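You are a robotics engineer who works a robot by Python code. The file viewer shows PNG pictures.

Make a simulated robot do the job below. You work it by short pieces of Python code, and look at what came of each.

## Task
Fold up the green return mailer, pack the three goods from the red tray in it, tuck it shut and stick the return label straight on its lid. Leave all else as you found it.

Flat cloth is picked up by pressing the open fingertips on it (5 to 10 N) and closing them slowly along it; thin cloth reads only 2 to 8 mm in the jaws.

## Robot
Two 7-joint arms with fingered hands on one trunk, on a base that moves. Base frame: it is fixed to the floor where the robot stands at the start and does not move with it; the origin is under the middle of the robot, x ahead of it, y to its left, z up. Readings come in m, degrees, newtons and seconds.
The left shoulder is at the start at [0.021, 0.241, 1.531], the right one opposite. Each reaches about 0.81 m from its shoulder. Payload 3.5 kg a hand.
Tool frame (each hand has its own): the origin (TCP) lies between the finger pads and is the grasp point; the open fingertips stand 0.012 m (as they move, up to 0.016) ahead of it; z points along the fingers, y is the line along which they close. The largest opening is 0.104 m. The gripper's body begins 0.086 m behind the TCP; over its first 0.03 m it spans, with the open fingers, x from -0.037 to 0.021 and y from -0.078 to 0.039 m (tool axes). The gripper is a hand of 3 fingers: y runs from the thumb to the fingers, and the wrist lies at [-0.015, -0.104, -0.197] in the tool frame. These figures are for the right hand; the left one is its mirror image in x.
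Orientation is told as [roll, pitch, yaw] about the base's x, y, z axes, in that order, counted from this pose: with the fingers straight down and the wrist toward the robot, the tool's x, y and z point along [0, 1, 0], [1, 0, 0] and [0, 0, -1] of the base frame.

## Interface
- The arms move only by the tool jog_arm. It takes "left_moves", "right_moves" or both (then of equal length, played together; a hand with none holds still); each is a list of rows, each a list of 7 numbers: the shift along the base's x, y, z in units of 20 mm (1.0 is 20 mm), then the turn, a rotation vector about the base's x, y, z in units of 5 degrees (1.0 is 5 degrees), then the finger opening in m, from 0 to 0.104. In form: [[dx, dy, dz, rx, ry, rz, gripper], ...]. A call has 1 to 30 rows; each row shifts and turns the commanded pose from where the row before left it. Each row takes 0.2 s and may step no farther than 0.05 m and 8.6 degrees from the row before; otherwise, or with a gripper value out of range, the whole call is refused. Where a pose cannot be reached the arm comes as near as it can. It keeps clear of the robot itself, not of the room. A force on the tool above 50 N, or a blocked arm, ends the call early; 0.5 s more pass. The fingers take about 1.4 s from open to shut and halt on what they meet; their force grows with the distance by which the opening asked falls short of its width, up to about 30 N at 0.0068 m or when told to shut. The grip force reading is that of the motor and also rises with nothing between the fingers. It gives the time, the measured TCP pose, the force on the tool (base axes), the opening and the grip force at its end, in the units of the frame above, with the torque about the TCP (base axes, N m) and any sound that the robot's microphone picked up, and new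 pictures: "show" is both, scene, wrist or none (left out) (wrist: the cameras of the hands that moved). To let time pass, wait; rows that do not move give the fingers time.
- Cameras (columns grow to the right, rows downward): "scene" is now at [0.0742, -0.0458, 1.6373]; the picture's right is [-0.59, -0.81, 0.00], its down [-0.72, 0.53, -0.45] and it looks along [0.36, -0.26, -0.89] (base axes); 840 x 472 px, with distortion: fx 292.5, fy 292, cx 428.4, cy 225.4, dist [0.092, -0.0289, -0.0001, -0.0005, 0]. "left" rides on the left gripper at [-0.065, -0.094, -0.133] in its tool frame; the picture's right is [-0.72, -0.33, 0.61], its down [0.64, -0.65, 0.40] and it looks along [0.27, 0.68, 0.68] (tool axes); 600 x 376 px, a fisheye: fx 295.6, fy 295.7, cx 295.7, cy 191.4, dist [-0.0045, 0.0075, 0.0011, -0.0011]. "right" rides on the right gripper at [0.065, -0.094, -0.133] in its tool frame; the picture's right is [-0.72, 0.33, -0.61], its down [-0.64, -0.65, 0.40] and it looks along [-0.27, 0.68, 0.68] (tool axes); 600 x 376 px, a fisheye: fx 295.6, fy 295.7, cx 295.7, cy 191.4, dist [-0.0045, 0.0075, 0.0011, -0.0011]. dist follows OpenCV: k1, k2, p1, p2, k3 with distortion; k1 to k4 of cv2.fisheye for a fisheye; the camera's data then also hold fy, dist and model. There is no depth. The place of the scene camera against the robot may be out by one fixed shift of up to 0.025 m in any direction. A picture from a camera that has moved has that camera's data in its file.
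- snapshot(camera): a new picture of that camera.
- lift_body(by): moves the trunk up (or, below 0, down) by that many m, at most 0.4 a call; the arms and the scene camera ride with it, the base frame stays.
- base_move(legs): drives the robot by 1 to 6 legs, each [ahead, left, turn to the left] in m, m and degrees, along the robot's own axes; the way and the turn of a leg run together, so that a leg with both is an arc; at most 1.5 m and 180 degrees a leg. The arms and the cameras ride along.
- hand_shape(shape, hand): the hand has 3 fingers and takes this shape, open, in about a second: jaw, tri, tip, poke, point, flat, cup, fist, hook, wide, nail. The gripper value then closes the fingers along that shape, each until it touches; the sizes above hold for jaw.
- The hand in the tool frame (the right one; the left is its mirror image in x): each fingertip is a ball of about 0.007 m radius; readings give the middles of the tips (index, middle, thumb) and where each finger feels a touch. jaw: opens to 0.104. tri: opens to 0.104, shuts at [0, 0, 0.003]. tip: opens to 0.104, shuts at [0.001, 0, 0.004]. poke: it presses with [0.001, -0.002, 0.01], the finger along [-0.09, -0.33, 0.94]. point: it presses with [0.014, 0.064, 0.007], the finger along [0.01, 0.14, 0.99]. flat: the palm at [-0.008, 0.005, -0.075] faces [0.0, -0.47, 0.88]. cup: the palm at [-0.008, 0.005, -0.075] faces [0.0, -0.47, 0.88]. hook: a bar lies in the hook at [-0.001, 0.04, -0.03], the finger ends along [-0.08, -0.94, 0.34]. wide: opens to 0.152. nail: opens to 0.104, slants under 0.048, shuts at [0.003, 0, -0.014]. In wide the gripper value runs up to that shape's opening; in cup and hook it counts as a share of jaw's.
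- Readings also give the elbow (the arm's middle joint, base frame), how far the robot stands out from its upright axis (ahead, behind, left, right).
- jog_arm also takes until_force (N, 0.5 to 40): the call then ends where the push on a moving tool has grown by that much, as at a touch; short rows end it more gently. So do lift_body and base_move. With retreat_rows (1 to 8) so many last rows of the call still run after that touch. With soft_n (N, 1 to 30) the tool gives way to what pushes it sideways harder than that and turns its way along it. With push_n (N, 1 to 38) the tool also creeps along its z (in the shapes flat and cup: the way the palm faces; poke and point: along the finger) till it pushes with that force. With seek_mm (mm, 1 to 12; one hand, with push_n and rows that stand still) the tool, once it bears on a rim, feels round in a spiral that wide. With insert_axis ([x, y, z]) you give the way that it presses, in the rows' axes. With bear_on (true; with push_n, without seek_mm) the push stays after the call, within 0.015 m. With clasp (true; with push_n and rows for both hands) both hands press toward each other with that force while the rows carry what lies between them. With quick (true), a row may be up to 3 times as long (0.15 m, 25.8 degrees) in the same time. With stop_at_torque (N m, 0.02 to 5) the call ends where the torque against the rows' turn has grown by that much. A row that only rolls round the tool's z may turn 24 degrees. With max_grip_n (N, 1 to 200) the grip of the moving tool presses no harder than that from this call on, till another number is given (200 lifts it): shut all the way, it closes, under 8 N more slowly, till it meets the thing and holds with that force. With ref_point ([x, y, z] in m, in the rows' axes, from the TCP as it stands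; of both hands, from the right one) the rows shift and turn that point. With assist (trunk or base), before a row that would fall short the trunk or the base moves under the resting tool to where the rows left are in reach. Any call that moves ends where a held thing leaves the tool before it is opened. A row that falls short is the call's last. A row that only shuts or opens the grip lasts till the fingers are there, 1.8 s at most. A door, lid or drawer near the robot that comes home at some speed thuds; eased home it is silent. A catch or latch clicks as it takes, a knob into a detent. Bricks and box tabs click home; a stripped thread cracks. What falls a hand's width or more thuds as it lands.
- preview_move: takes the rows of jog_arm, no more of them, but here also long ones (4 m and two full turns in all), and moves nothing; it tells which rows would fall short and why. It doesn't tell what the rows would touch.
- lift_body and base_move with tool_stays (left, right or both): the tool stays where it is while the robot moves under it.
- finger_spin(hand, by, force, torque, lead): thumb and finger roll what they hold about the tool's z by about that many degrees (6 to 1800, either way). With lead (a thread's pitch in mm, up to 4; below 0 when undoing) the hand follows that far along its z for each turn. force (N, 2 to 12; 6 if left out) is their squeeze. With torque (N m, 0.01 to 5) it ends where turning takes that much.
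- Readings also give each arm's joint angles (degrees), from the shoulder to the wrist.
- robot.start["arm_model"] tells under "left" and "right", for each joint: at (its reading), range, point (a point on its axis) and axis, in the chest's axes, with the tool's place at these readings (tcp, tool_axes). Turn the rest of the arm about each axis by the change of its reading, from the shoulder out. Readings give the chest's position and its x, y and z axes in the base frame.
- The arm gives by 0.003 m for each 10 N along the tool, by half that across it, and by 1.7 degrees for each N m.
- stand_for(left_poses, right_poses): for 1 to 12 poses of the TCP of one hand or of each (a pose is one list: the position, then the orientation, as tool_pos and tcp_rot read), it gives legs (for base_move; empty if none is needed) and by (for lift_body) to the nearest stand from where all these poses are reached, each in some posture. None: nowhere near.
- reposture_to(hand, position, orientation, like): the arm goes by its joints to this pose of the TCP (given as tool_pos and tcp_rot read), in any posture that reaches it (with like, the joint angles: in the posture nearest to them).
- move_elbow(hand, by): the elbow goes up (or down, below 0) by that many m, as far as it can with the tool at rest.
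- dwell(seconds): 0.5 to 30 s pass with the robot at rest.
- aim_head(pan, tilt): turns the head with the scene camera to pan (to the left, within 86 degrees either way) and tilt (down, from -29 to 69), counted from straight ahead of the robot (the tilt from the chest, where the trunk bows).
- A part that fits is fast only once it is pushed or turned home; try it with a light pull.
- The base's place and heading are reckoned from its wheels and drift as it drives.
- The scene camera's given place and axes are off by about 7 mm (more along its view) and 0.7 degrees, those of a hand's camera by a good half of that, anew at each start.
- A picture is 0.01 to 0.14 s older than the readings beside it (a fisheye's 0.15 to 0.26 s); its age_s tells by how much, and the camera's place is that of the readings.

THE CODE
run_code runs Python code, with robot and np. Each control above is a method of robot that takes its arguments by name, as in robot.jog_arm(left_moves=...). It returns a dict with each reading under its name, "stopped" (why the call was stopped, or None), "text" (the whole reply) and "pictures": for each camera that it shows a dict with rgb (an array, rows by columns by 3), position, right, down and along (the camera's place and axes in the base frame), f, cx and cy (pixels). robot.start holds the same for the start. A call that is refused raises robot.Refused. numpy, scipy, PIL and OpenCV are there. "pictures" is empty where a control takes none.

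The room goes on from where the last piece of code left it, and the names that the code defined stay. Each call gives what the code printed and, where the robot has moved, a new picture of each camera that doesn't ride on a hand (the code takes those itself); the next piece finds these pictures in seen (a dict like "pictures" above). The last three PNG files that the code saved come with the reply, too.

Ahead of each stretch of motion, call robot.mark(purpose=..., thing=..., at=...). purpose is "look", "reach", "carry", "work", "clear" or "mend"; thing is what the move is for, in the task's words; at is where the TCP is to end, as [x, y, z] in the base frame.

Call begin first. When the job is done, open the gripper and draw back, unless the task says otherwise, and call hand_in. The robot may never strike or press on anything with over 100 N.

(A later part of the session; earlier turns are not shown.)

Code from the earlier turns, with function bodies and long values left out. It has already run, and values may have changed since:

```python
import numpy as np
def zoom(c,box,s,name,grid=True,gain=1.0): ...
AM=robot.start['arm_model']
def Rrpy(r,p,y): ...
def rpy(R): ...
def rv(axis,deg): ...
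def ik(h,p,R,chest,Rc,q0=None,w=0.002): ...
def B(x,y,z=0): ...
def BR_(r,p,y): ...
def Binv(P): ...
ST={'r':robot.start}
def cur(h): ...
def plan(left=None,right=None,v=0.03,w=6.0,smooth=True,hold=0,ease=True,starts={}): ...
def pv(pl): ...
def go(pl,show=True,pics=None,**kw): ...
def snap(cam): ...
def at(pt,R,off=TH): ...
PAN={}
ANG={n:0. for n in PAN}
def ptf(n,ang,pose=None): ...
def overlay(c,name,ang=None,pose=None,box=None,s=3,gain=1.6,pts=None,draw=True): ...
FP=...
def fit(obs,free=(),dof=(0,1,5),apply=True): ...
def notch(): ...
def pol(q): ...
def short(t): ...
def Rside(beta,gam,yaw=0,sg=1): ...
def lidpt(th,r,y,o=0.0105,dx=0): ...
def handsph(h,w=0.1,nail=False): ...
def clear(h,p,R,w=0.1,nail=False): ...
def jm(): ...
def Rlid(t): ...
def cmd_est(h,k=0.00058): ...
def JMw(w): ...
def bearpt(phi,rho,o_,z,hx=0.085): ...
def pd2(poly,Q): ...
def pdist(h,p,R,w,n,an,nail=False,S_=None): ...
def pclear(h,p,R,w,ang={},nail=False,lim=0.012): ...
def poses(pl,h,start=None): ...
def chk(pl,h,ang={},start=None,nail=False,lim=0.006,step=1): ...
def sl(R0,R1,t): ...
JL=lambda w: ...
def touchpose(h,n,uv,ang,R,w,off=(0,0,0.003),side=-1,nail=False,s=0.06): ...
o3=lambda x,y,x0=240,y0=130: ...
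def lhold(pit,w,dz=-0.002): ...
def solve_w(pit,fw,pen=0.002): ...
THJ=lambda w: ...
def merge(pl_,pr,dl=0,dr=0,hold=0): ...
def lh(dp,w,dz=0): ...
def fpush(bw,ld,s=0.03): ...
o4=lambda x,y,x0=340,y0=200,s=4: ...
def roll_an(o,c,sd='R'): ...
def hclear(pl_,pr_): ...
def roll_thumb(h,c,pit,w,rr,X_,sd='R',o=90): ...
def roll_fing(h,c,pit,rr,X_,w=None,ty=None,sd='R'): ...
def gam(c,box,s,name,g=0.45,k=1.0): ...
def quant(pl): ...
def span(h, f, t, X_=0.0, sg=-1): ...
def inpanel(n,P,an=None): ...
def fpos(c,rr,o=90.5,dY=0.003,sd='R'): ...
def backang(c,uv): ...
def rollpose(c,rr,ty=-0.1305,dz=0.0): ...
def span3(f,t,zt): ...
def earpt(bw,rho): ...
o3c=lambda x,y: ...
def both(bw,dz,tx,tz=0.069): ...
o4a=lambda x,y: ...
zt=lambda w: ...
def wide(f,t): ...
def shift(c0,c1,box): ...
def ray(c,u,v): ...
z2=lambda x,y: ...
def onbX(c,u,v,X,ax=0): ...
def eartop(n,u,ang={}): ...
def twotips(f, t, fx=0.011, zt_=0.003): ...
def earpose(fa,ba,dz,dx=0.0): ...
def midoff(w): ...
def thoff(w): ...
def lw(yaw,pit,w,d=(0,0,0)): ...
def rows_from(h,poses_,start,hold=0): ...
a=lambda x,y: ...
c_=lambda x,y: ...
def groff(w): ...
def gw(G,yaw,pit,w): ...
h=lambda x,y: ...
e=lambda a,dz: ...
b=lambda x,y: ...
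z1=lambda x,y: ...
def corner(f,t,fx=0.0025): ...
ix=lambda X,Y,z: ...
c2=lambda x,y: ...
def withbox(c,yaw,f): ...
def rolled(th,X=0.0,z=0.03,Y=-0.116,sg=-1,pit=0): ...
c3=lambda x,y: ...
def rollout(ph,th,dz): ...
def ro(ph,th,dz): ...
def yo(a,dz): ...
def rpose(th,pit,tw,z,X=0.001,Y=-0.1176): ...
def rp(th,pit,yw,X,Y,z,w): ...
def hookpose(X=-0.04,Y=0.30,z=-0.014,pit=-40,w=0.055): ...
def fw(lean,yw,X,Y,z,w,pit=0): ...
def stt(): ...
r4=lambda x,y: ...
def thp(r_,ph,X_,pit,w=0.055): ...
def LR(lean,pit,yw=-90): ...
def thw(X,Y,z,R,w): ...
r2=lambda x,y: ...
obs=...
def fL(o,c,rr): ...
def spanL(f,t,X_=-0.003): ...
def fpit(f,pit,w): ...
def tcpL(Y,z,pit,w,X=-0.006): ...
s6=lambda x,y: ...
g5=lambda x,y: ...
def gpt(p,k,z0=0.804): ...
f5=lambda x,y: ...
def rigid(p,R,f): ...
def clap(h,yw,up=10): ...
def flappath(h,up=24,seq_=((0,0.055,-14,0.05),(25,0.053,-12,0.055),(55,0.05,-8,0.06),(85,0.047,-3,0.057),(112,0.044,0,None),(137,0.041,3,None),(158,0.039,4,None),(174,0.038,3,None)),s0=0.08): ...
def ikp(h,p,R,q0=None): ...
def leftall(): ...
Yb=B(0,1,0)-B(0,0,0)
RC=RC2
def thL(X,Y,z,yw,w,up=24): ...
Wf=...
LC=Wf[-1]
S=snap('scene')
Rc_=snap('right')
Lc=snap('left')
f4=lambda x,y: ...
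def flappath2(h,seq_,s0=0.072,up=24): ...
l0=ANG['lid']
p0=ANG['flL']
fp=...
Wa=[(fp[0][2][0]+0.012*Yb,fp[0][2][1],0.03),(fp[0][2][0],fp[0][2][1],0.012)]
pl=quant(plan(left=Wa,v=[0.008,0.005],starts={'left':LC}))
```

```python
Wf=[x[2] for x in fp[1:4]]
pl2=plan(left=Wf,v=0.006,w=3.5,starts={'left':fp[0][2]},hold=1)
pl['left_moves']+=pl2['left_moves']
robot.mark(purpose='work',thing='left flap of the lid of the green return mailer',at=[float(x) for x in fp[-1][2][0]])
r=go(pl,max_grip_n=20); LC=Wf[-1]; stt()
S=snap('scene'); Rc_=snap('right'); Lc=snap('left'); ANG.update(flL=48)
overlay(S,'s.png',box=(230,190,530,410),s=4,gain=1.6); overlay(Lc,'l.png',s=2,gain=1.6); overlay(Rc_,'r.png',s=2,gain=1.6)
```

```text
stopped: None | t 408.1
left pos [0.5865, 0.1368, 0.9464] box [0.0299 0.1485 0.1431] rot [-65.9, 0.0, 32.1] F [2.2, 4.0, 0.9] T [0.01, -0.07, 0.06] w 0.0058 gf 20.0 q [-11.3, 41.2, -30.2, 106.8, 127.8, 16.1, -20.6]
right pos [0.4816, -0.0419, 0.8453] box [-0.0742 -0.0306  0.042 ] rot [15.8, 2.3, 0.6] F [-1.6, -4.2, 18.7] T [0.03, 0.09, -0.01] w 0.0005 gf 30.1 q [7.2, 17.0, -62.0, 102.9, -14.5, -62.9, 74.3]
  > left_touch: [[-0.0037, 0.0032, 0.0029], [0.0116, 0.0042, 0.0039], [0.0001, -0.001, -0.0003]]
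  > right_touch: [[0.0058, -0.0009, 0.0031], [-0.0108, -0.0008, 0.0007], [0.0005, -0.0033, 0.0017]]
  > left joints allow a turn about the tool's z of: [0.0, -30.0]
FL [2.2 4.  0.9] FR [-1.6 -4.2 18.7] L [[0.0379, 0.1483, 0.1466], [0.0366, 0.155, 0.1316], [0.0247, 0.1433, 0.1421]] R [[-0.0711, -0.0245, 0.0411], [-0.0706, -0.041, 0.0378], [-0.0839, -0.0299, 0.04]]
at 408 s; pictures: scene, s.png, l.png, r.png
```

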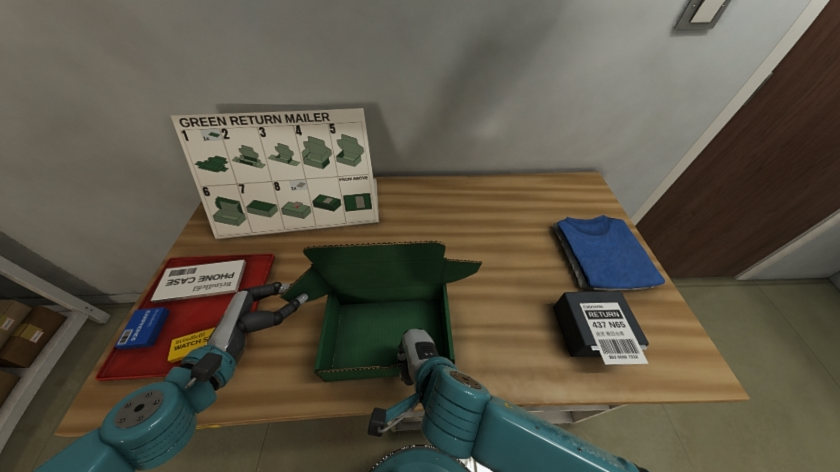

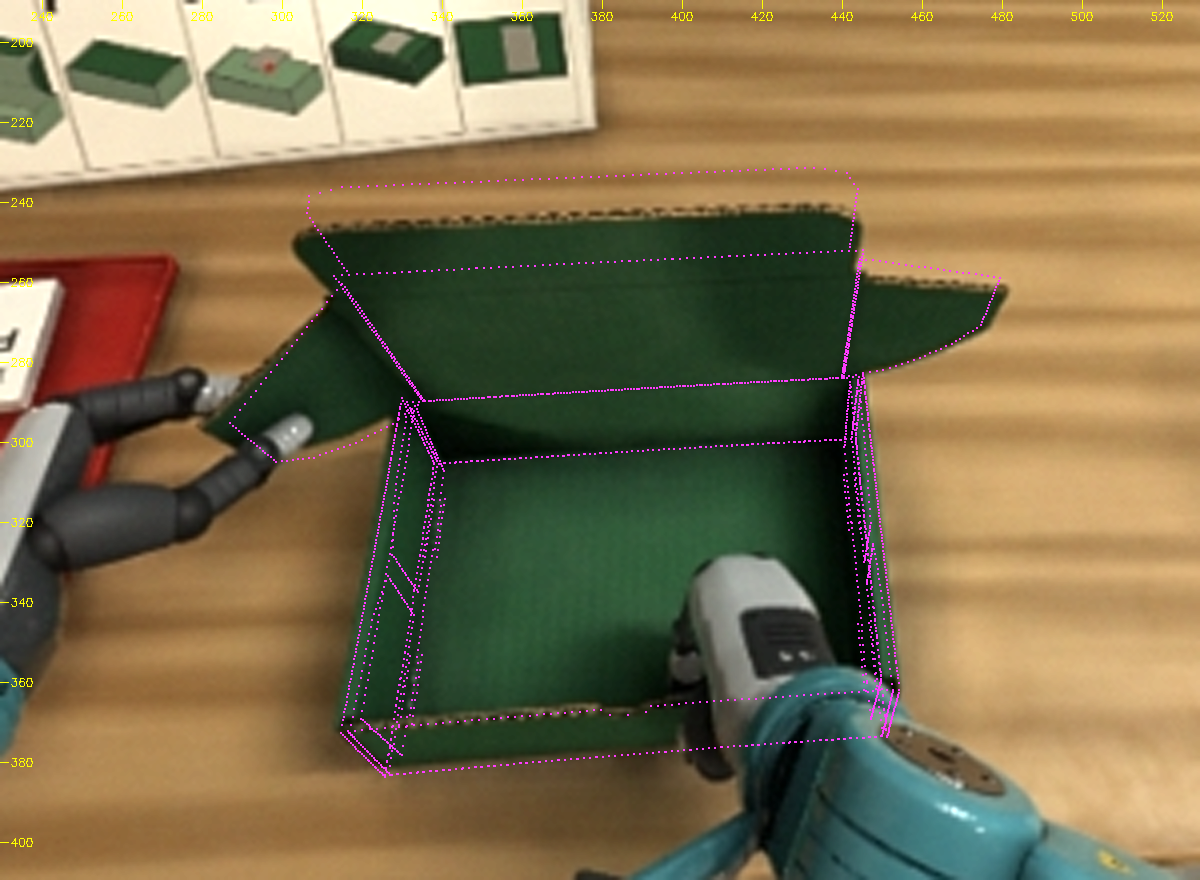

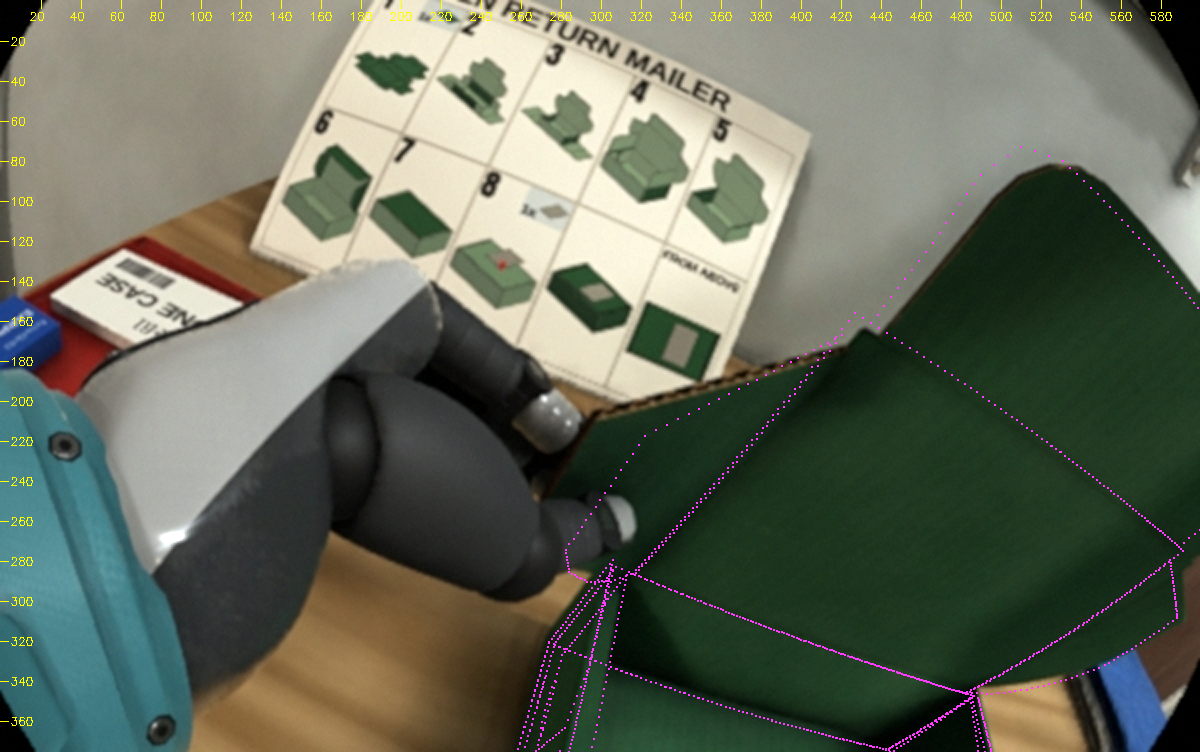

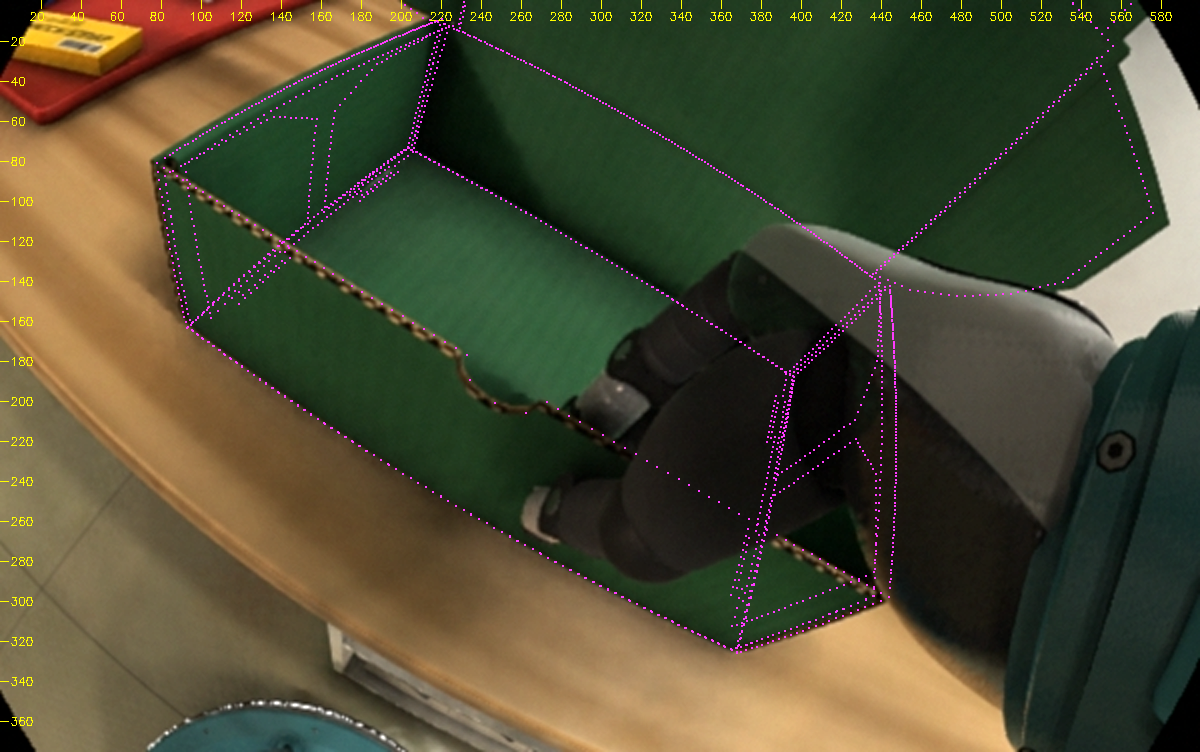

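```python
import inspect
for x in fp: print(x[0], x[1], np.round(Binv(x[2][0]),4), np.round(rpy(x[2][1]),1), x[2][2])
print(LC, RC)
```

```text
-1.484932580135407 6.651578628752218 [0.0697 0.1607 0.1494] [-66.    0.    7.8] 0
12 8.651578628752219 [0.0557 0.1598 0.1472] [-66.    0.   15.8] 0
30 7.651578628752218 [0.0426 0.1547 0.1454] [-66.    0.   23.8] 0
48 6.651578628752218 [0.0316 0.1454 0.1444] [-66.   -0.   31.8] 0
68 5.651578628752218 [0.0113 0.126  0.1476] [-66.    0.   35.8] 0.03
88 4.651578628752218 [-0.0009  0.1054  0.1478] [-66.    0.   37.8] 0.05
105 3.651578628752218 [-0.0011  0.0903  0.1487] [-66.    0.   39.8] 0.055
118 3.651578628752218 [0.0006 0.081  0.1488] [-66.    0.   39.8] 0.055
(array([0.5882, 0.1337, 0.9477]), array([[-0.2141,  0.8503,  0.4808],
       [ 0.3459,  0.5263, -0.7768],
       [-0.9135, -0.    , -0.4067]]), 0) (array([ 0.4799, -0.0411,  0.8367]), array([[ 0.0047,  0.9988, -0.0494],
       [ 0.9637,  0.0087,  0.2668],
       [ 0.2669, -0.0488, -0.9625]]), 0.0)
at 408 s; pictures: none, as the robot has not moved
```

```python
print(PAN, ANG)
cs=snap('scene'); cl=snap('left'); cr=snap('right')
from PIL import Image
Image.fromarray(cs['rgb']).resize((1680,944),Image.LANCZOS).save('s.png')
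Image.fromarray(cl['rgb']).resize((1200,752),Image.LANCZOS).save('l.png')
Image.fromarray(cr['rgb']).resize((1200,752),Image.LANCZOS).save('r.png')
```

```text
{'base': {'par': None, 'pt': array([0., 0., 0.]), 'ax': array([1., 0., 0.]), 'poly': array([[-0.0785, -0.1215,  0.    ],
       [ 0.0785, -0.1215,  0.    ],
       [ 0.0785,  0.1215,  0.    ],
       [-0.0785,  0.1215,  0.    ]])}, 'front': {'par': 'base', 'pt': array([-0.0785,  0.    ,  0.    ]), 'ax': array([0., 1., 0.]), 'poly': array([[-0.0785, -0.119 ,  0.    ],
       [-0.0785,  0.119 ,  0.    ],
       [-0.155 ,  0.119 ,  0.    ],
       [-0.155 ,  0.011 ,  0.    ],
       [-0.147 ,  0.008 ,  0.    ],
       [-0.144 ,  0.    ,  0.    ],
       [-0.147 , -0.008 ,  0.    ],
       [-0.155 , -0.011 ,  0.    ],
       [-0.155 , -0.119 ,  0.    ]])}, 'back': {'par': 'base', 'pt': array([0.0785, 0.    , 0.    ]), 'ax': array([ 0., -1.,  0.]), 'poly': array([[ 0.0785, -0.119 ,  0.    ],
       [ 0.0785,  0.119 ,  0.    ],
       [ 0.155 ,  0.119 ,  0.    ],
       [ 0.155 , -0.119 ,  0.    ]])}, 'lid': {'par': 'back', 'pt': array([0.155, 0.   , 0.   ]), 'ax': array([ 0., -1.,  0.]), 'poly': array([[ 0.155, -0.111,  0.   ],
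       [ 0.155,  0.111,  0.   ],
       [ 0.305,  0.111,  0.   ],
       [ 0.305, -0.111,  0.   ]])}, 'tuck': {'par': 'lid', 'pt': array([0.305, 0.   , 0.   ]), 'ax': array([ 0., -1.,  0.]), 'poly': array([[ 0.305, -0.105,  0.   ],
       [ 0.305,  0.105,  0.   ],
       [ 0.358,  0.105,  0.   ],
       [ 0.371,  0.1  ,  0.   ],
       [ 0.376,  0.087,  0.   ],
       [ 0.376, -0.087,  0.   ],
       [ 0.371, -0.1  ,  0.   ],
       [ 0.358, -0.105,  0.   ]])}, 'feL': {'par': 'front', 'pt': array([0.   , 0.119, 0.   ]), 'ax': array([1., 0., 0.]), 'poly': array([[-0.0815,  0.119 ,  0.    ],
       [-0.0815,  0.1915,  0.    ],
       [-0.1365,  0.1915,  0.    ],
       [-0.149 ,  0.167 ,  0.    ],
       [-0.152 ,  0.119 ,  0.    ]])}, 'beL': {'par': 'back', 'pt': array([0.   , 0.119, 0.   ]), 'ax': array([1., 0., 0.]), 'poly': array([[0.0815, 0.119 , 0.    ],
       [0.0815, 0.1915, 0.    ],
       [0.1365, 0.1915, 0.    ],
       [0.149 , 0.167 , 0.    ],
       [0.152 , 0.119 , 0.    ]])}, 'outL': {'par': 'base', 'pt': array([0.    , 0.1215, 0.    ]), 'ax': array([1., 0., 0.]), 'poly': array([[-0.079 ,  0.1215,  0.    ],
       [ 0.079 ,  0.1215,  0.    ],
       [ 0.079 ,  0.199 ,  0.    ],
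       [-0.079 ,  0.199 ,  0.    ]])}, 'topL': {'par': 'outL', 'pt': array([0.   , 0.199, 0.   ]), 'ax': array([1., 0., 0.]), 'poly': array([[-0.074 ,  0.199 ,  0.    ],
       [ 0.074 ,  0.199 ,  0.    ],
       [ 0.074 ,  0.2065,  0.    ],
       [-0.074 ,  0.2065,  0.    ]])}, 'inL': {'par': 'topL', 'pt': array([0.    , 0.2065, 0.    ]), 'ax': array([1., 0., 0.]), 'poly': array([[-0.074 ,  0.2065,  0.    ],
       [ 0.074 ,  0.2065,  0.    ],
       [ 0.0715,  0.28  ,  0.    ],
       [ 0.055 ,  0.28  ,  0.    ],
       [ 0.053 ,  0.284 ,  0.    ],
       [ 0.029 ,  0.284 ,  0.    ],
       [ 0.027 ,  0.28  ,  0.    ],
       [-0.027 ,  0.28  ,  0.    ],
       [-0.029 ,  0.284 ,  0.    ],
       [-0.053 ,  0.284 ,  0.    ],
       [-0.055 ,  0.28  ,  0.    ],
       [-0.0715,  0.28  ,  0.    ]])}, 'flL': {'par': 'lid', 'pt': array([0.  , 0.11, 0.  ]), 'ax': array([1., 0., 0.]), 'poly': array([[0.1565, 0.11  , 0.    ],
       [0.1624, 0.1285, 0.    ],
       [0.1764, 0.147 , 0.    ],
       [0.1965, 0.164 , 0.    ],
       [0.2195, 0.1755, 0.    ],
       [0.273 , 0.176 , 0.    ],
       [0.297 , 0.11  , 0.    ]])}, 'feR': {'par': 'front', 'pt': array([ 0.   , -0.119,  0.   ]), 'ax': array([-1.,  0.,  0.]), 'poly': array([[-0.0815, -0.119 ,  0.    ],
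       [-0.0815, -0.1915,  0.    ],
       [-0.1365, -0.1915,  0.    ],
       [-0.149 , -0.167 ,  0.    ],
       [-0.152 , -0.119 ,  0.    ]])}, 'beR': {'par': 'back', 'pt': array([ 0.   , -0.119,  0.   ]), 'ax': array([-1.,  0.,  0.]), 'poly': array([[ 0.0815, -0.119 ,  0.    ],
       [ 0.0815, -0.1915,  0.    ],
       [ 0.1365, -0.1915,  0.    ],
       [ 0.149 , -0.167 ,  0.    ],
       [ 0.152 , -0.119 ,  0.    ]])}, 'outR': {'par': 'base', 'pt': array([ 0.    , -0.1215,  0.    ]), 'ax': array([-1.,  0.,  0.]), 'poly': array([[-0.079 , -0.1215,  0.    ],
       [ 0.079 , -0.1215,  0.    ],
       [ 0.079 , -0.199 ,  0.    ],
       [-0.079 , -0.199 ,  0.    ]])}, 'topR': {'par': 'outR', 'pt': array([ 0.   , -0.199,  0.   ]), 'ax': array([-1.,  0.,  0.]), 'poly': array([[-0.074 , -0.199 ,  0.    ],
       [ 0.074 , -0.199 ,  0.    ],
       [ 0.074 , -0.2065,  0.    ],
       [-0.074 , -0.2065,  0.    ]])}, 'inR': {'par': 'topR', 'pt': array([ 0.    , -0.2065,  0.    ]), 'ax': array([-1.,  0.,  0.]), 'poly': array([[-0.074 , -0.2065,  0.    ],
       [ 0.074 , -0.2065,  0.    ],
       [ 0.0715, -0.28  ,  0.    ],
       [ 0.055 , -0.28  ,  0.    ],
       [ 0.053 , -0.284 ,  0.    ],
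       [ 0.029 , -0.284 ,  0.    ],
       [ 0.027 , -0.28  ,  0.    ],
       [-0.027 , -0.28  ,  0.    ],
       [-0.029 , -0.284 ,  0.    ],
       [-0.053 , -0.284 ,  0.    ],
       [-0.055 , -0.28  ,  0.    ],
       [-0.0715, -0.28  ,  0.    ]])}, 'flR': {'par': 'lid', 'pt': array([ 0.  , -0.11,  0.  ]), 'ax': array([-1.,  0.,  0.]), 'poly': array([[ 0.1565, -0.11  ,  0.    ],
       [ 0.1624, -0.1285,  0.    ],
       [ 0.1764, -0.147 ,  0.    ],
       [ 0.1965, -0.164 ,  0.    ],
       [ 0.2195, -0.1755,  0.    ],
       [ 0.273 , -0.176 ,  0.    ],
       [ 0.297 , -0.11  ,  0.    ]])}} {'base': 0.0, 'front': np.float64(90.19445804539352), 'back': 91, 'lid': np.float64(6.651578628752218), 'tuck': 0.0, 'feL': 90, 'beL': 90, 'outL': 90, 'topL': 88, 'inL': 92, 'flL': 48, 'feR': 90, 'beR': 90, 'outR': 90, 'topR': 88, 'inR': 92, 'flR': np.float64(0.6459220675554224)}
at 408 s; pictures: s.png, l.png, r.png
```

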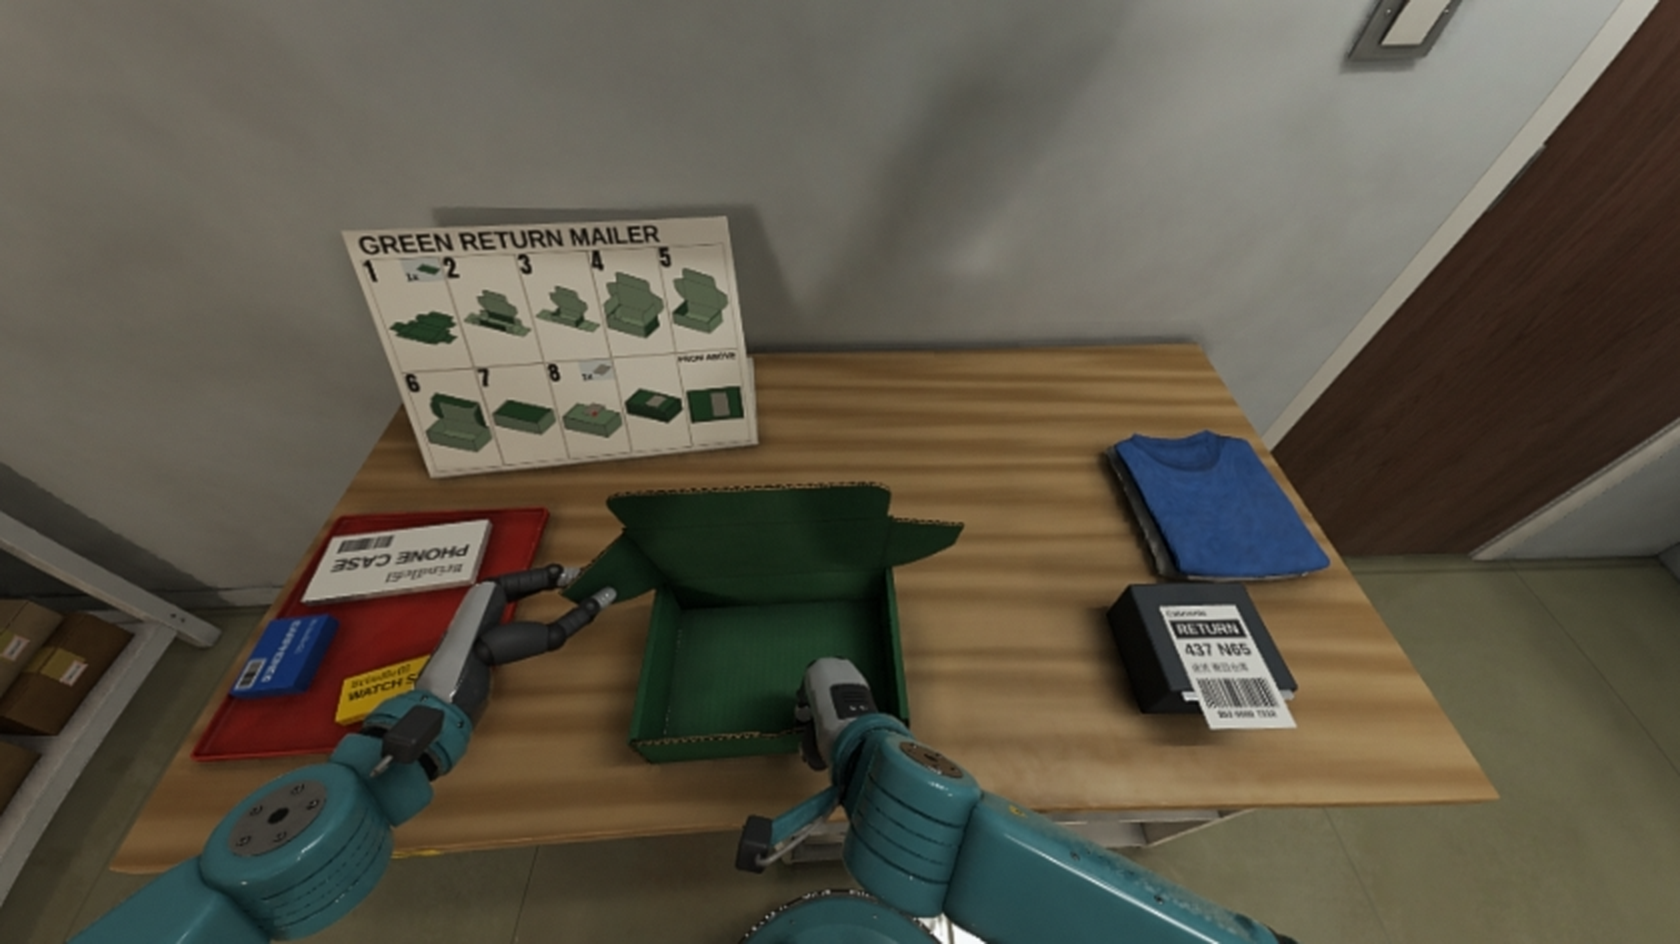

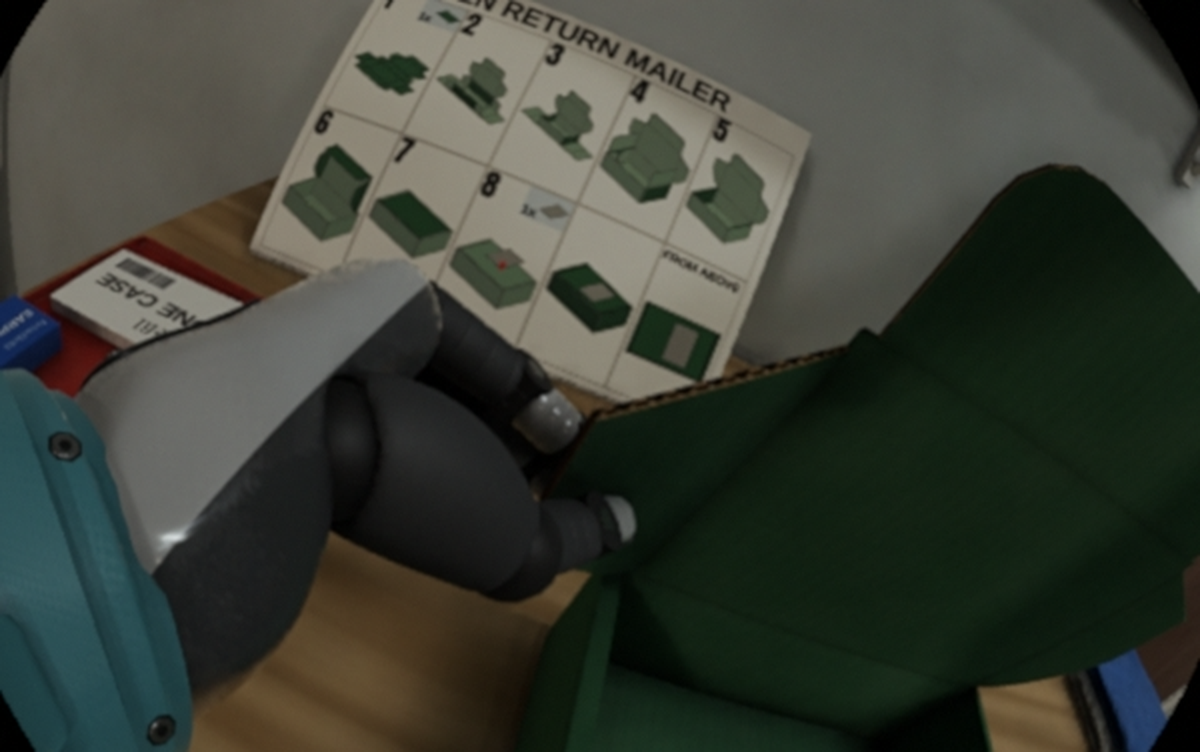

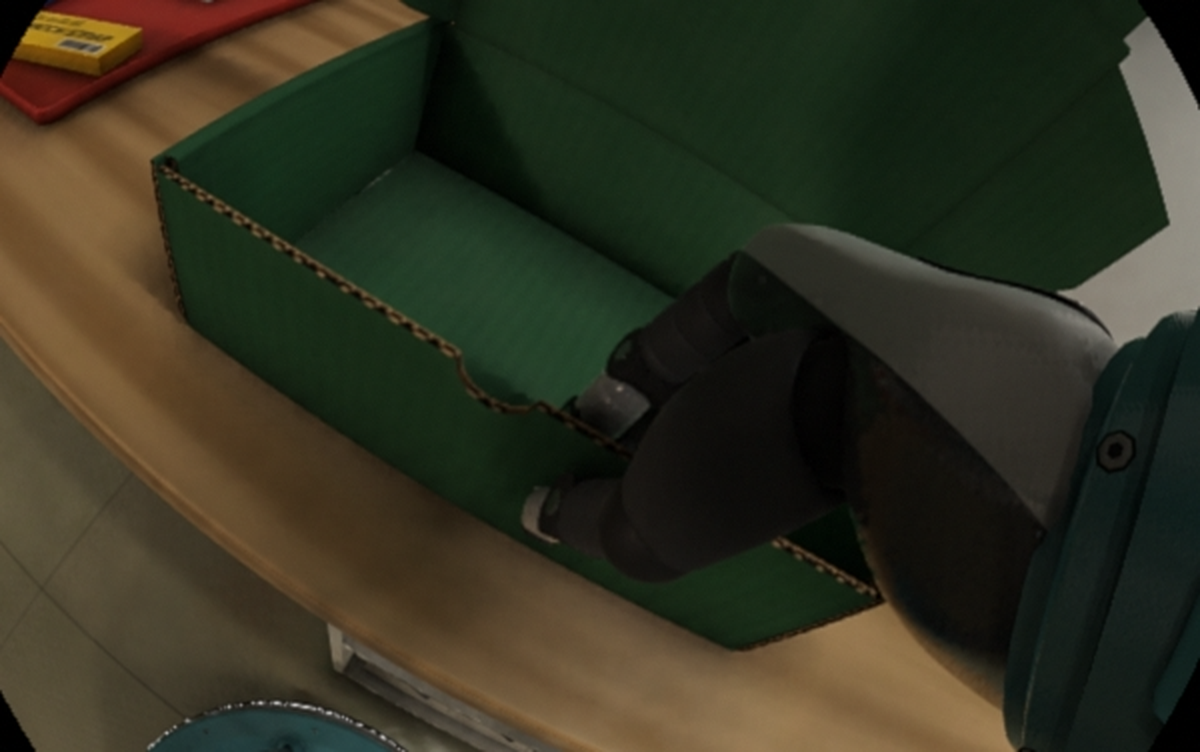

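```python
off=B(0.002,-0.003,0)-B(0,0,0)
wps=[(x[2][0]+off,x[2][1],x[2][2]) for x in fp[4:6]]
pl=quant(plan(left=wps,v=0.009,w=3,starts={'left':LC},hold=1))
pv(pl)
robot.mark(purpose='work',thing='left lid flap of the green mailer',at=wps[-1][0].tolist())
go(pl); LC=wps[-1]; stt()
cs=snap('scene'); cl=snap('left')
zoom(cs,(230,220,510,400),4,'s.png',gain=1.4)
Image.fromarray(cl['rgb']).resize((1200,752),Image.LANCZOS).save('l.png')
```

```text
8 rows: every row is in reach
left fingertips at the last pose, as now bent (base frame): [[0.565, 0.092, 0.953], [0.563, 0.098, 0.939], [0.553, 0.087, 0.95]]
stopped: None | t 410.2
left pos [0.5561, 0.0916, 0.9513] box [-0.0003  0.1032  0.148 ] rot [-65.7, -0.1, 37.8] F [-0.7, 2.1, -0.8] T [0.0, 0.0, 0.05] w 0.0544 gf 0.0 q [-15.5, 34.5, -34.7, 113.1, 124.5, 29.0, -25.8]
right pos [0.4833, -0.0409, 0.846] box [-0.0725 -0.0296  0.0427] rot [15.9, 2.2, 0.5] F [0.2, -4.2, 18.6] T [-0.01, 0.08, -0.02] w 0.0005 gf 30.3 q [7.3, 16.9, -61.9, 102.8, -14.5, -62.8, 74.4]
  > left_touch: [[-0.0091, 0.0362, 0.0072], [0.0078, 0.0335, 0.0118], -]
  > right_touch: [[0.0056, -0.0012, 0.0027], [-0.0112, -0.001, 0.0007], [-0.0001, -0.0038, 0.0017]]
  > left joints allow a turn about the tool's z of: [10.0, -30.0]
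FL [-0.7  2.1 -0.8] FR [ 0.2 -4.2 18.6] L [[0.0355, 0.1239, 0.1539], [0.0279, 0.1258, 0.1369], [-0.0244, 0.0813, 0.147]] R [[-0.0694, -0.0235, 0.0418], [-0.0689, -0.04, 0.0385], [-0.0807, -0.0298, 0.0409]]
at 410 s; pictures: scene, s.png, l.png
```

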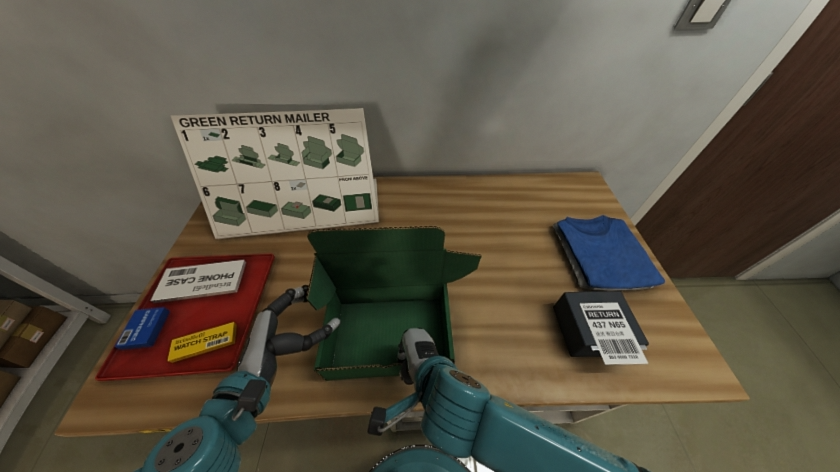

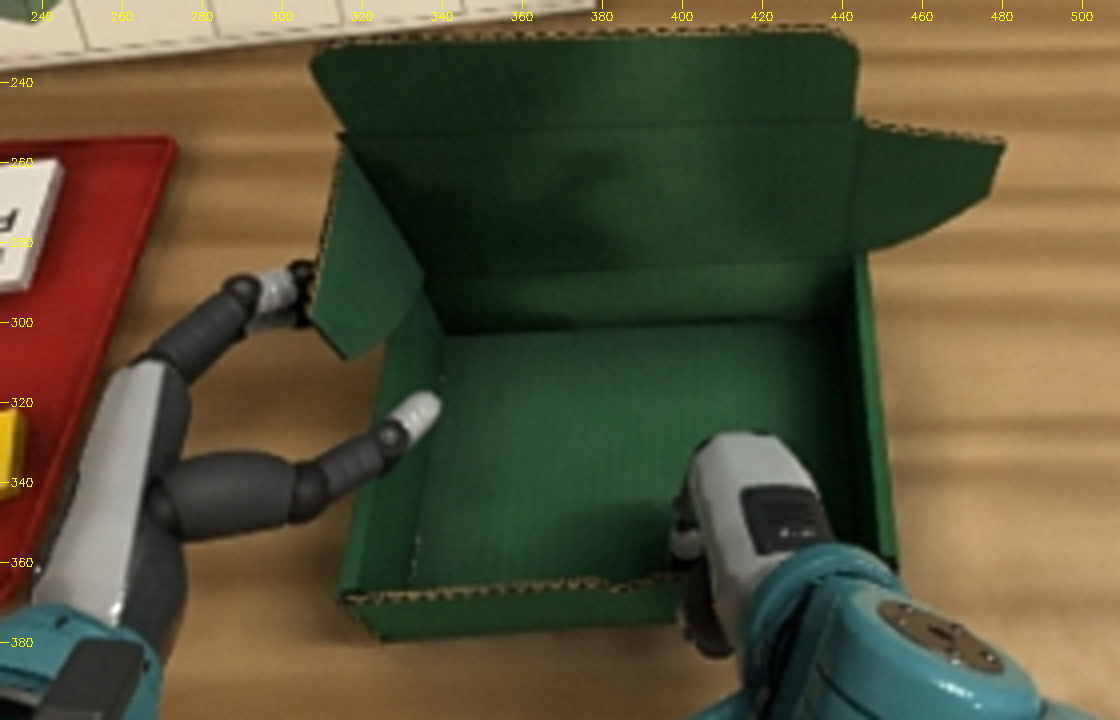

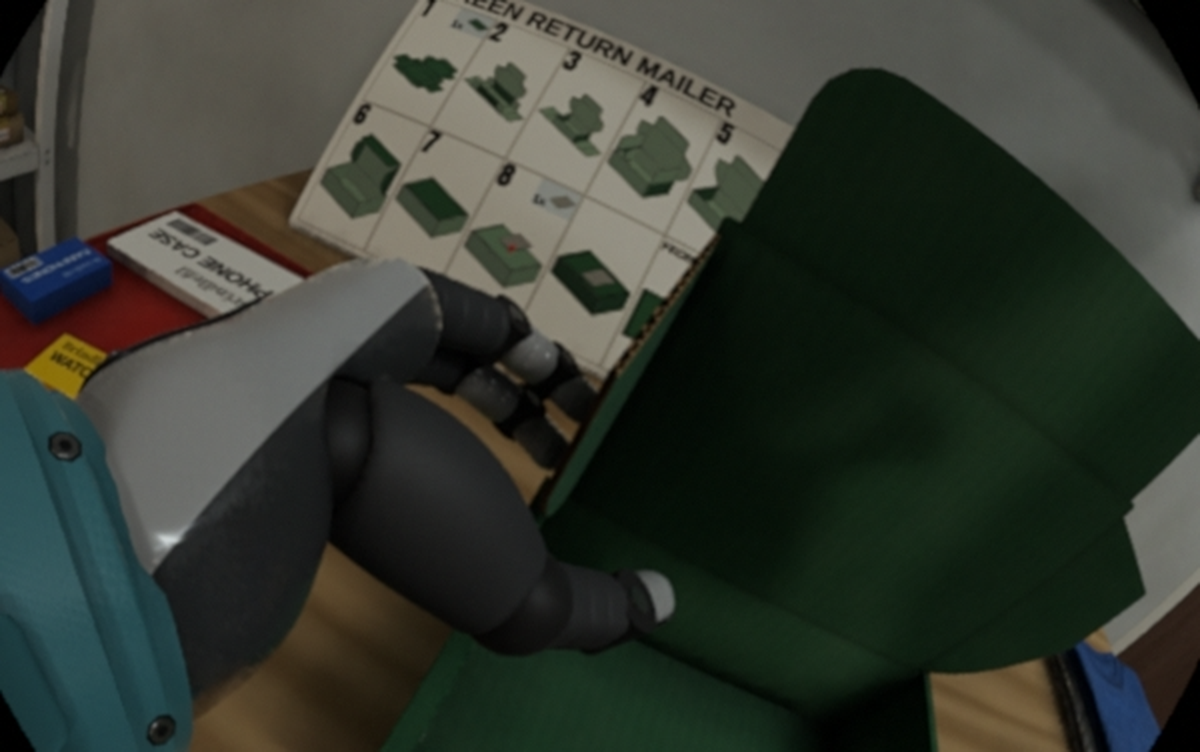

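```python
def z4(u,v,o=(230,220),s=4): return (o[0]+(u+0.5)/s-0.5,o[1]+(v+0.5)/s-0.5)
obs=[(cs,'tcL',*z4(340,132)),(cs,'tcR',*z4(862,118)),(cs,'ftL',*z4(310,315)),(cs,'fmL',*z4(346,358)),(cs,'ftR',*z4(1005,143)),(cs,'fwL',*z4(342,598)),(cs,'FL',*z4(383,640)),
 (cl,'tcL',*f2(722,222)),(cl,'tcR',*f2(1132,505)),(cl,'ftR',*f2(1143,592))]
ANG['flL']=85
fit(obs,free=['lid','flL','flR'],dof=(0,1,5),apply=False)
```

```text
Traceback (most recent call last):
  File "code256", line 3, in <module>
    (cl,'tcL',*f2(722,222)),(cl,'tcR',*f2(1132,505)),(cl,'ftR',*f2(1143,592))]
               ^^
NameError: name 'f2' is not defined
at 410 s; pictures: none, as the robot has not moved
```

```python
def z2(u,v): return ((u+0.5)/2-0.5,(v+0.5)/2-0.5)
obs=[(cs,'tcL',*z4(340,132)),(cs,'tcR',*z4(862,118)),(cs,'ftL',*z4(310,315)),(cs,'fmL',*z4(346,358)),(cs,'ftR',*z4(1005,143)),(cs,'fwL',*z4(342,598)),(cs,'FL',*z4(383,640)),
 (cl,'tcL',*z2(722,222)),(cl,'tcR',*z2(1132,505)),(cl,'ftR',*z2(1143,592))]
ANG['flL']=85
fit(obs,free=['lid','flL','flR'],dof=(0,1,5),apply=False)
```

```text
pose [ 0.0034  0.0013  0.      0.      0.     -1.1037] {'lid': np.float64(4.8), 'flL': np.float64(82.2), 'flR': np.float64(-1.6)}
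res [[-0.2, 0.3], [-1.0, -0.2], [-0.2, -0.4], [0.3, 0.2], [-1.5, -0.0], [0.1, -0.3], [-0.8, 0.4], [2.3, 0.3], [-1.2, 0.6], [-0.3, 0.2]]
at 410 s; pictures: none, as the robot has not moved
```

```python
off=B(0.002,-0.005,0)-B(0,0,0)
wps=[(x[2][0]+off,x[2][1],x[2][2]) for x in fp[6:8]]
pl=quant(plan(left=wps,v=0.008,w=3,starts={'left':LC},hold=1))
pv(pl)
robot.mark(purpose='work',thing='left lid flap of the green mailer',at=wps[-1][0].tolist())
go(pl); LC=wps[-1]; stt()
cs=snap('scene'); cl=snap('left')
zoom(cs,(230,220,510,400),4,'s.png',gain=1.4)
Image.fromarray(cl['rgb']).resize((1200,752),Image.LANCZOS).save('l.png')
```

```text
6 rows: every row is in reach
left fingertips at the last pose, as now bent (base frame): [[0.593, 0.086, 0.958], [0.585, 0.089, 0.94], [0.534, 0.042, 0.95]]
stopped: None | t 411.5
left pos [0.56, 0.0655, 0.953] box [0.0037 0.0771 0.1497] rot [-65.8, -0.2, 40.1] F [-0.1, 3.0, 0.0] T [0.0, 0.0, 0.09] w 0.0549 gf 0.1 q [-14.2, 29.4, -37.4, 112.7, 123.5, 33.5, -28.9]
right pos [0.4833, -0.0409, 0.846] box [-0.0725 -0.0296  0.0427] rot [15.9, 2.2, 0.5] F [0.4, -3.3, 18.6] T [0.03, 0.11, 0.0] w 0.0005 gf 29.9 q [7.3, 16.9, -61.9, 102.8, -14.5, -62.8, 74.4]
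  > left_touch: [[-0.01, 0.0364, 0.0116], -, -]
  > right_touch: [[0.006, -0.0011, 0.0029], [-0.011, -0.0012, 0.0009], [-0.0005, -0.0044, 0.0023]]
  > left joints allow a turn about the tool's z of: [280.0, -30.0]
FL [-0.1  3.   0. ] FR [ 0.4 -3.3 18.6] L [[0.0335, 0.0949, 0.1538], [0.0303, 0.1005, 0.1382], [-0.0223, 0.0517, 0.1486]] R [[-0.0694, -0.0235, 0.0418], [-0.0689, -0.04, 0.0385], [-0.0807, -0.0298, 0.0409]]
at 412 s; pictures: scene, s.png, l.png
```

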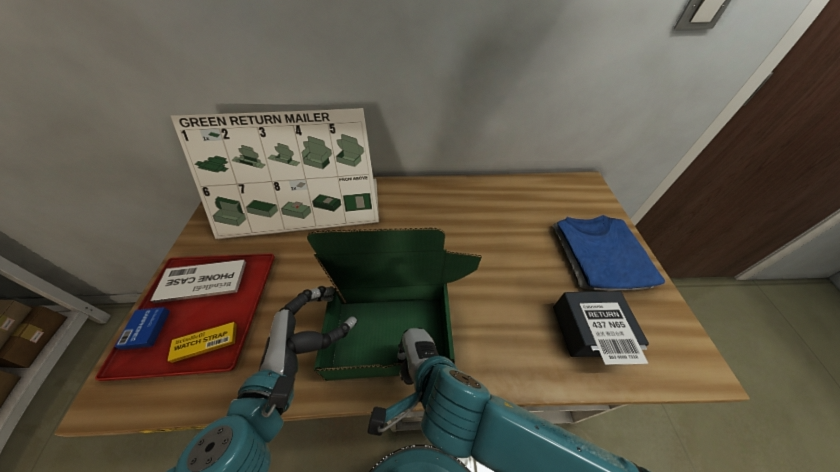

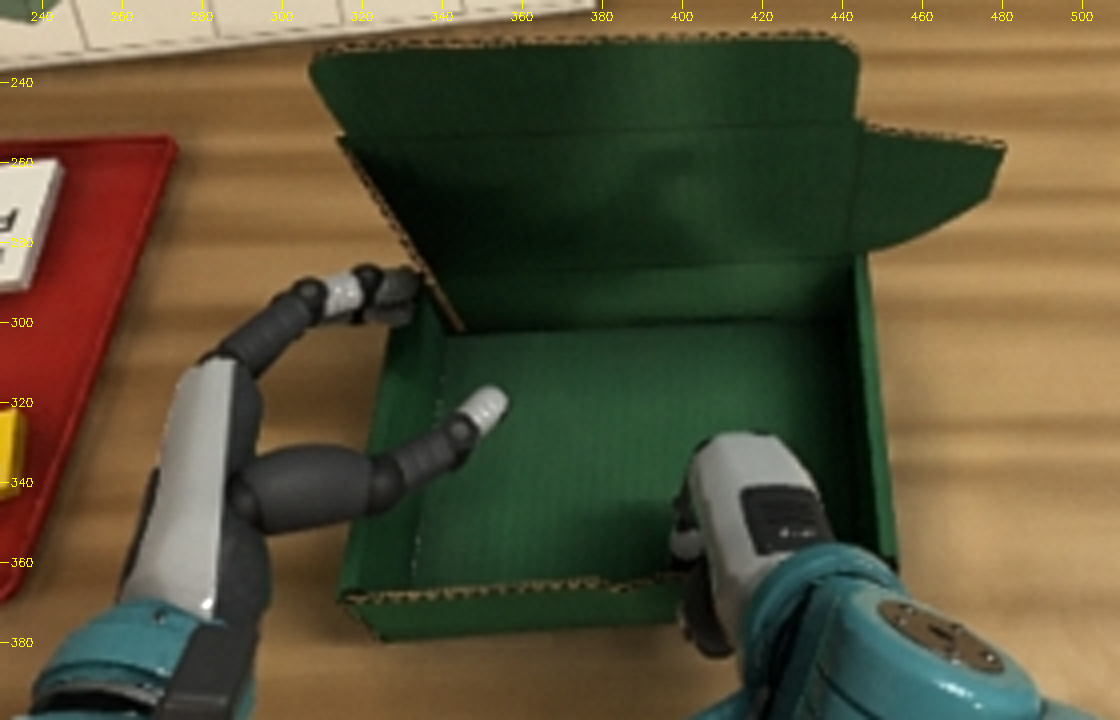

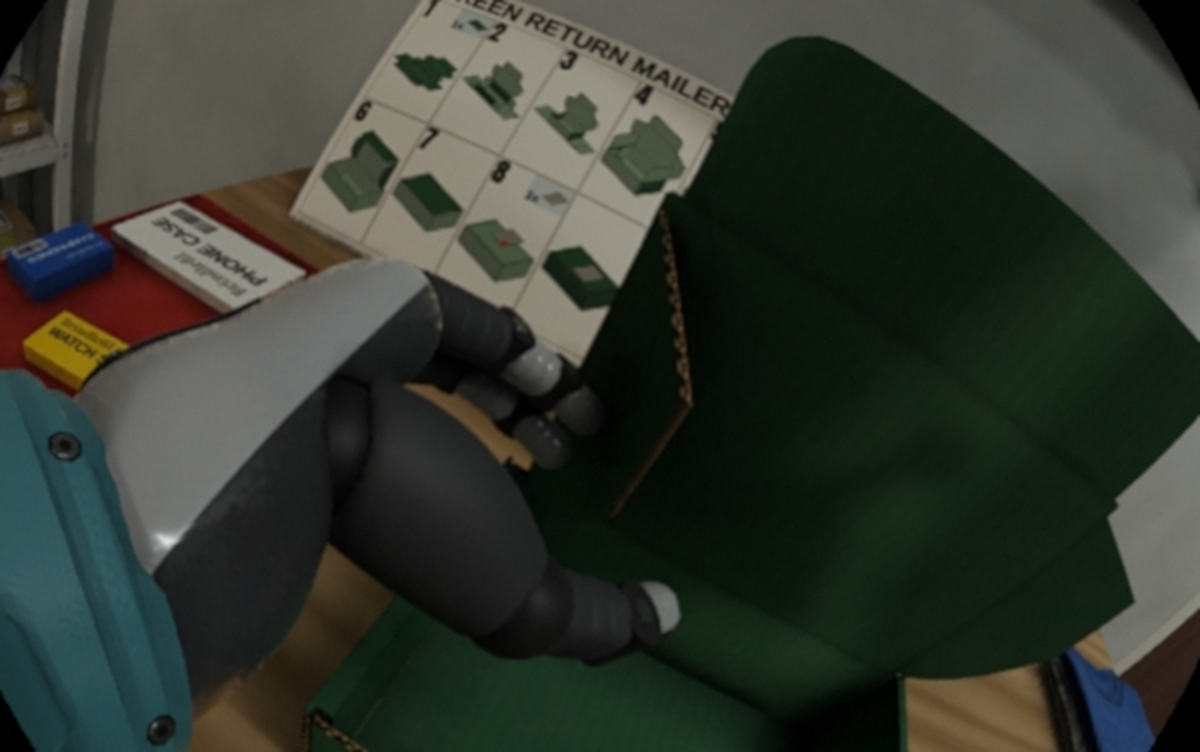

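```python
CH=np.array(ST['r']['chest position']); Rch=np.array(ST['r']['chest axes']).T
tg={'case':(np.array([0.7217,0.4286,0.816]),Rrpy(0,0,4.6)),'case_p-5':(np.array([0.7217,0.4286,0.816]),rv([0,0,1],4.6)@Rrpy(0,-5,0)),'ear':(np.array([0.6135,0.4894,0.82]),Rrpy(0,0,2.5)),'strap':(np.array([0.5752,0.3627,0.816]),Rrpy(0,0,13.9)),
 'b0':(B(0,0,0.012),BR_(0,0,0)),'b0hi':(B(-0.02,0,0.11),BR_(0,0,0)),'b1':(B(0,0.055,0.026),BR_(0,0,0)),'b2':(B(0,-0.032,0.024),BR_(0,0,0)),'b2hi':(B(-0.02,-0.032,0.11),BR_(0,0,0))}
for dz in (0,-0.05,-0.09):
    print(dz)
    for k,(p,R) in tg.items():
        q,e_,er,pts=ik('left',p,R,CH+[0,0,dz],Rch,[-10,25,-30,100,30,-40,0]); print('  ',k,np.round(q).astype(int).tolist(),round(e_,3),round(er,1))
print(AM['left']['range'])
```

```text
0
   case [45, 26, -9, 13, 58, -28, -44] 0.001 0.1
   case_p-5 [36, 28, -11, 27, 62, -26, -40] 0.0 0.0
   ear [13, 42, -6, 52, 66, -35, -32] 0.0 0.0
   strap [-6, 29, -1, 88, 17, -43, 19] 0.0 0.0
   b0 [-3, -7, -29, 88, -29, -55, 35] 0.0 0.0
   b0hi [-6, -6, -33, 111, -28, -74, 28] 0.0 0.0
   b1 [-6, -2, -24, 97, -21, -57, 28] 0.0 0.0
   b2 [-1, -9, -33, 86, -32, -58, 39] 0.0 0.0
   b2hi [-5, -10, -36, 106, -31, -74, 32] 0.0 0.0
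-0.05
   case [32, 35, -16, 46, 48, -40, -14] 0.0 0.0
   case_p-5 [28, 36, -16, 51, 49, -34, -13] 0.0 0.0
   ear [7, 48, -6, 66, 62, -39, -18] 0.0 0.0
   strap [-9, 32, 2, 98, 19, -52, 21] 0.0 0.0
   b0 [-3, -6, -30, 99, -27, -65, 32] 0.0 0.0
   b0hi [-3, -7, -35, 118, -27, -84, 26] 0.0 0.0
   b1 [-5, 0, -25, 107, -19, -67, 26] 0.0 0.0
   b2 [-1, -9, -34, 97, -30, -68, 35] 0.0 0.0
   b2hi [-2, -11, -38, 114, -31, -84, 28] 0.0 0.0
-0.09
   case [30, 38, -15, 58, 45, -47, -7] 0.0 0.0
   case_p-5 [25, 39, -14, 62, 45, -41, -5] 0.0 0.0
   ear [4, 52, -3, 75, 60, -44, -11] 0.0 0.0
   strap [-9, 34, 4, 106, 21, -59, 22] 0.0 0.0
   b0 [-2, -6, -32, 106, -26, -73, 29] 0.0 0.0
   b0hi [0, -8, -36, 123, -27, -93, 24] 0.0 0.0
   b1 [-4, 0, -27, 114, -18, -75, 25] 0.0 0.0
   b2 [0, -10, -35, 104, -29, -75, 32] 0.0 0.0
   b2hi [1, -12, -39, 119, -31, -92, 26] 0.0 0.0
[[-66.0, 170.0], [-23.0, 147.0], [-147.0, 147.0], [2.0, 144.0], [-164.0, 164.0], [-115.0, 115.0], [-172.0, 172.0]]
at 412 s; pictures: none, as the robot has not moved
```

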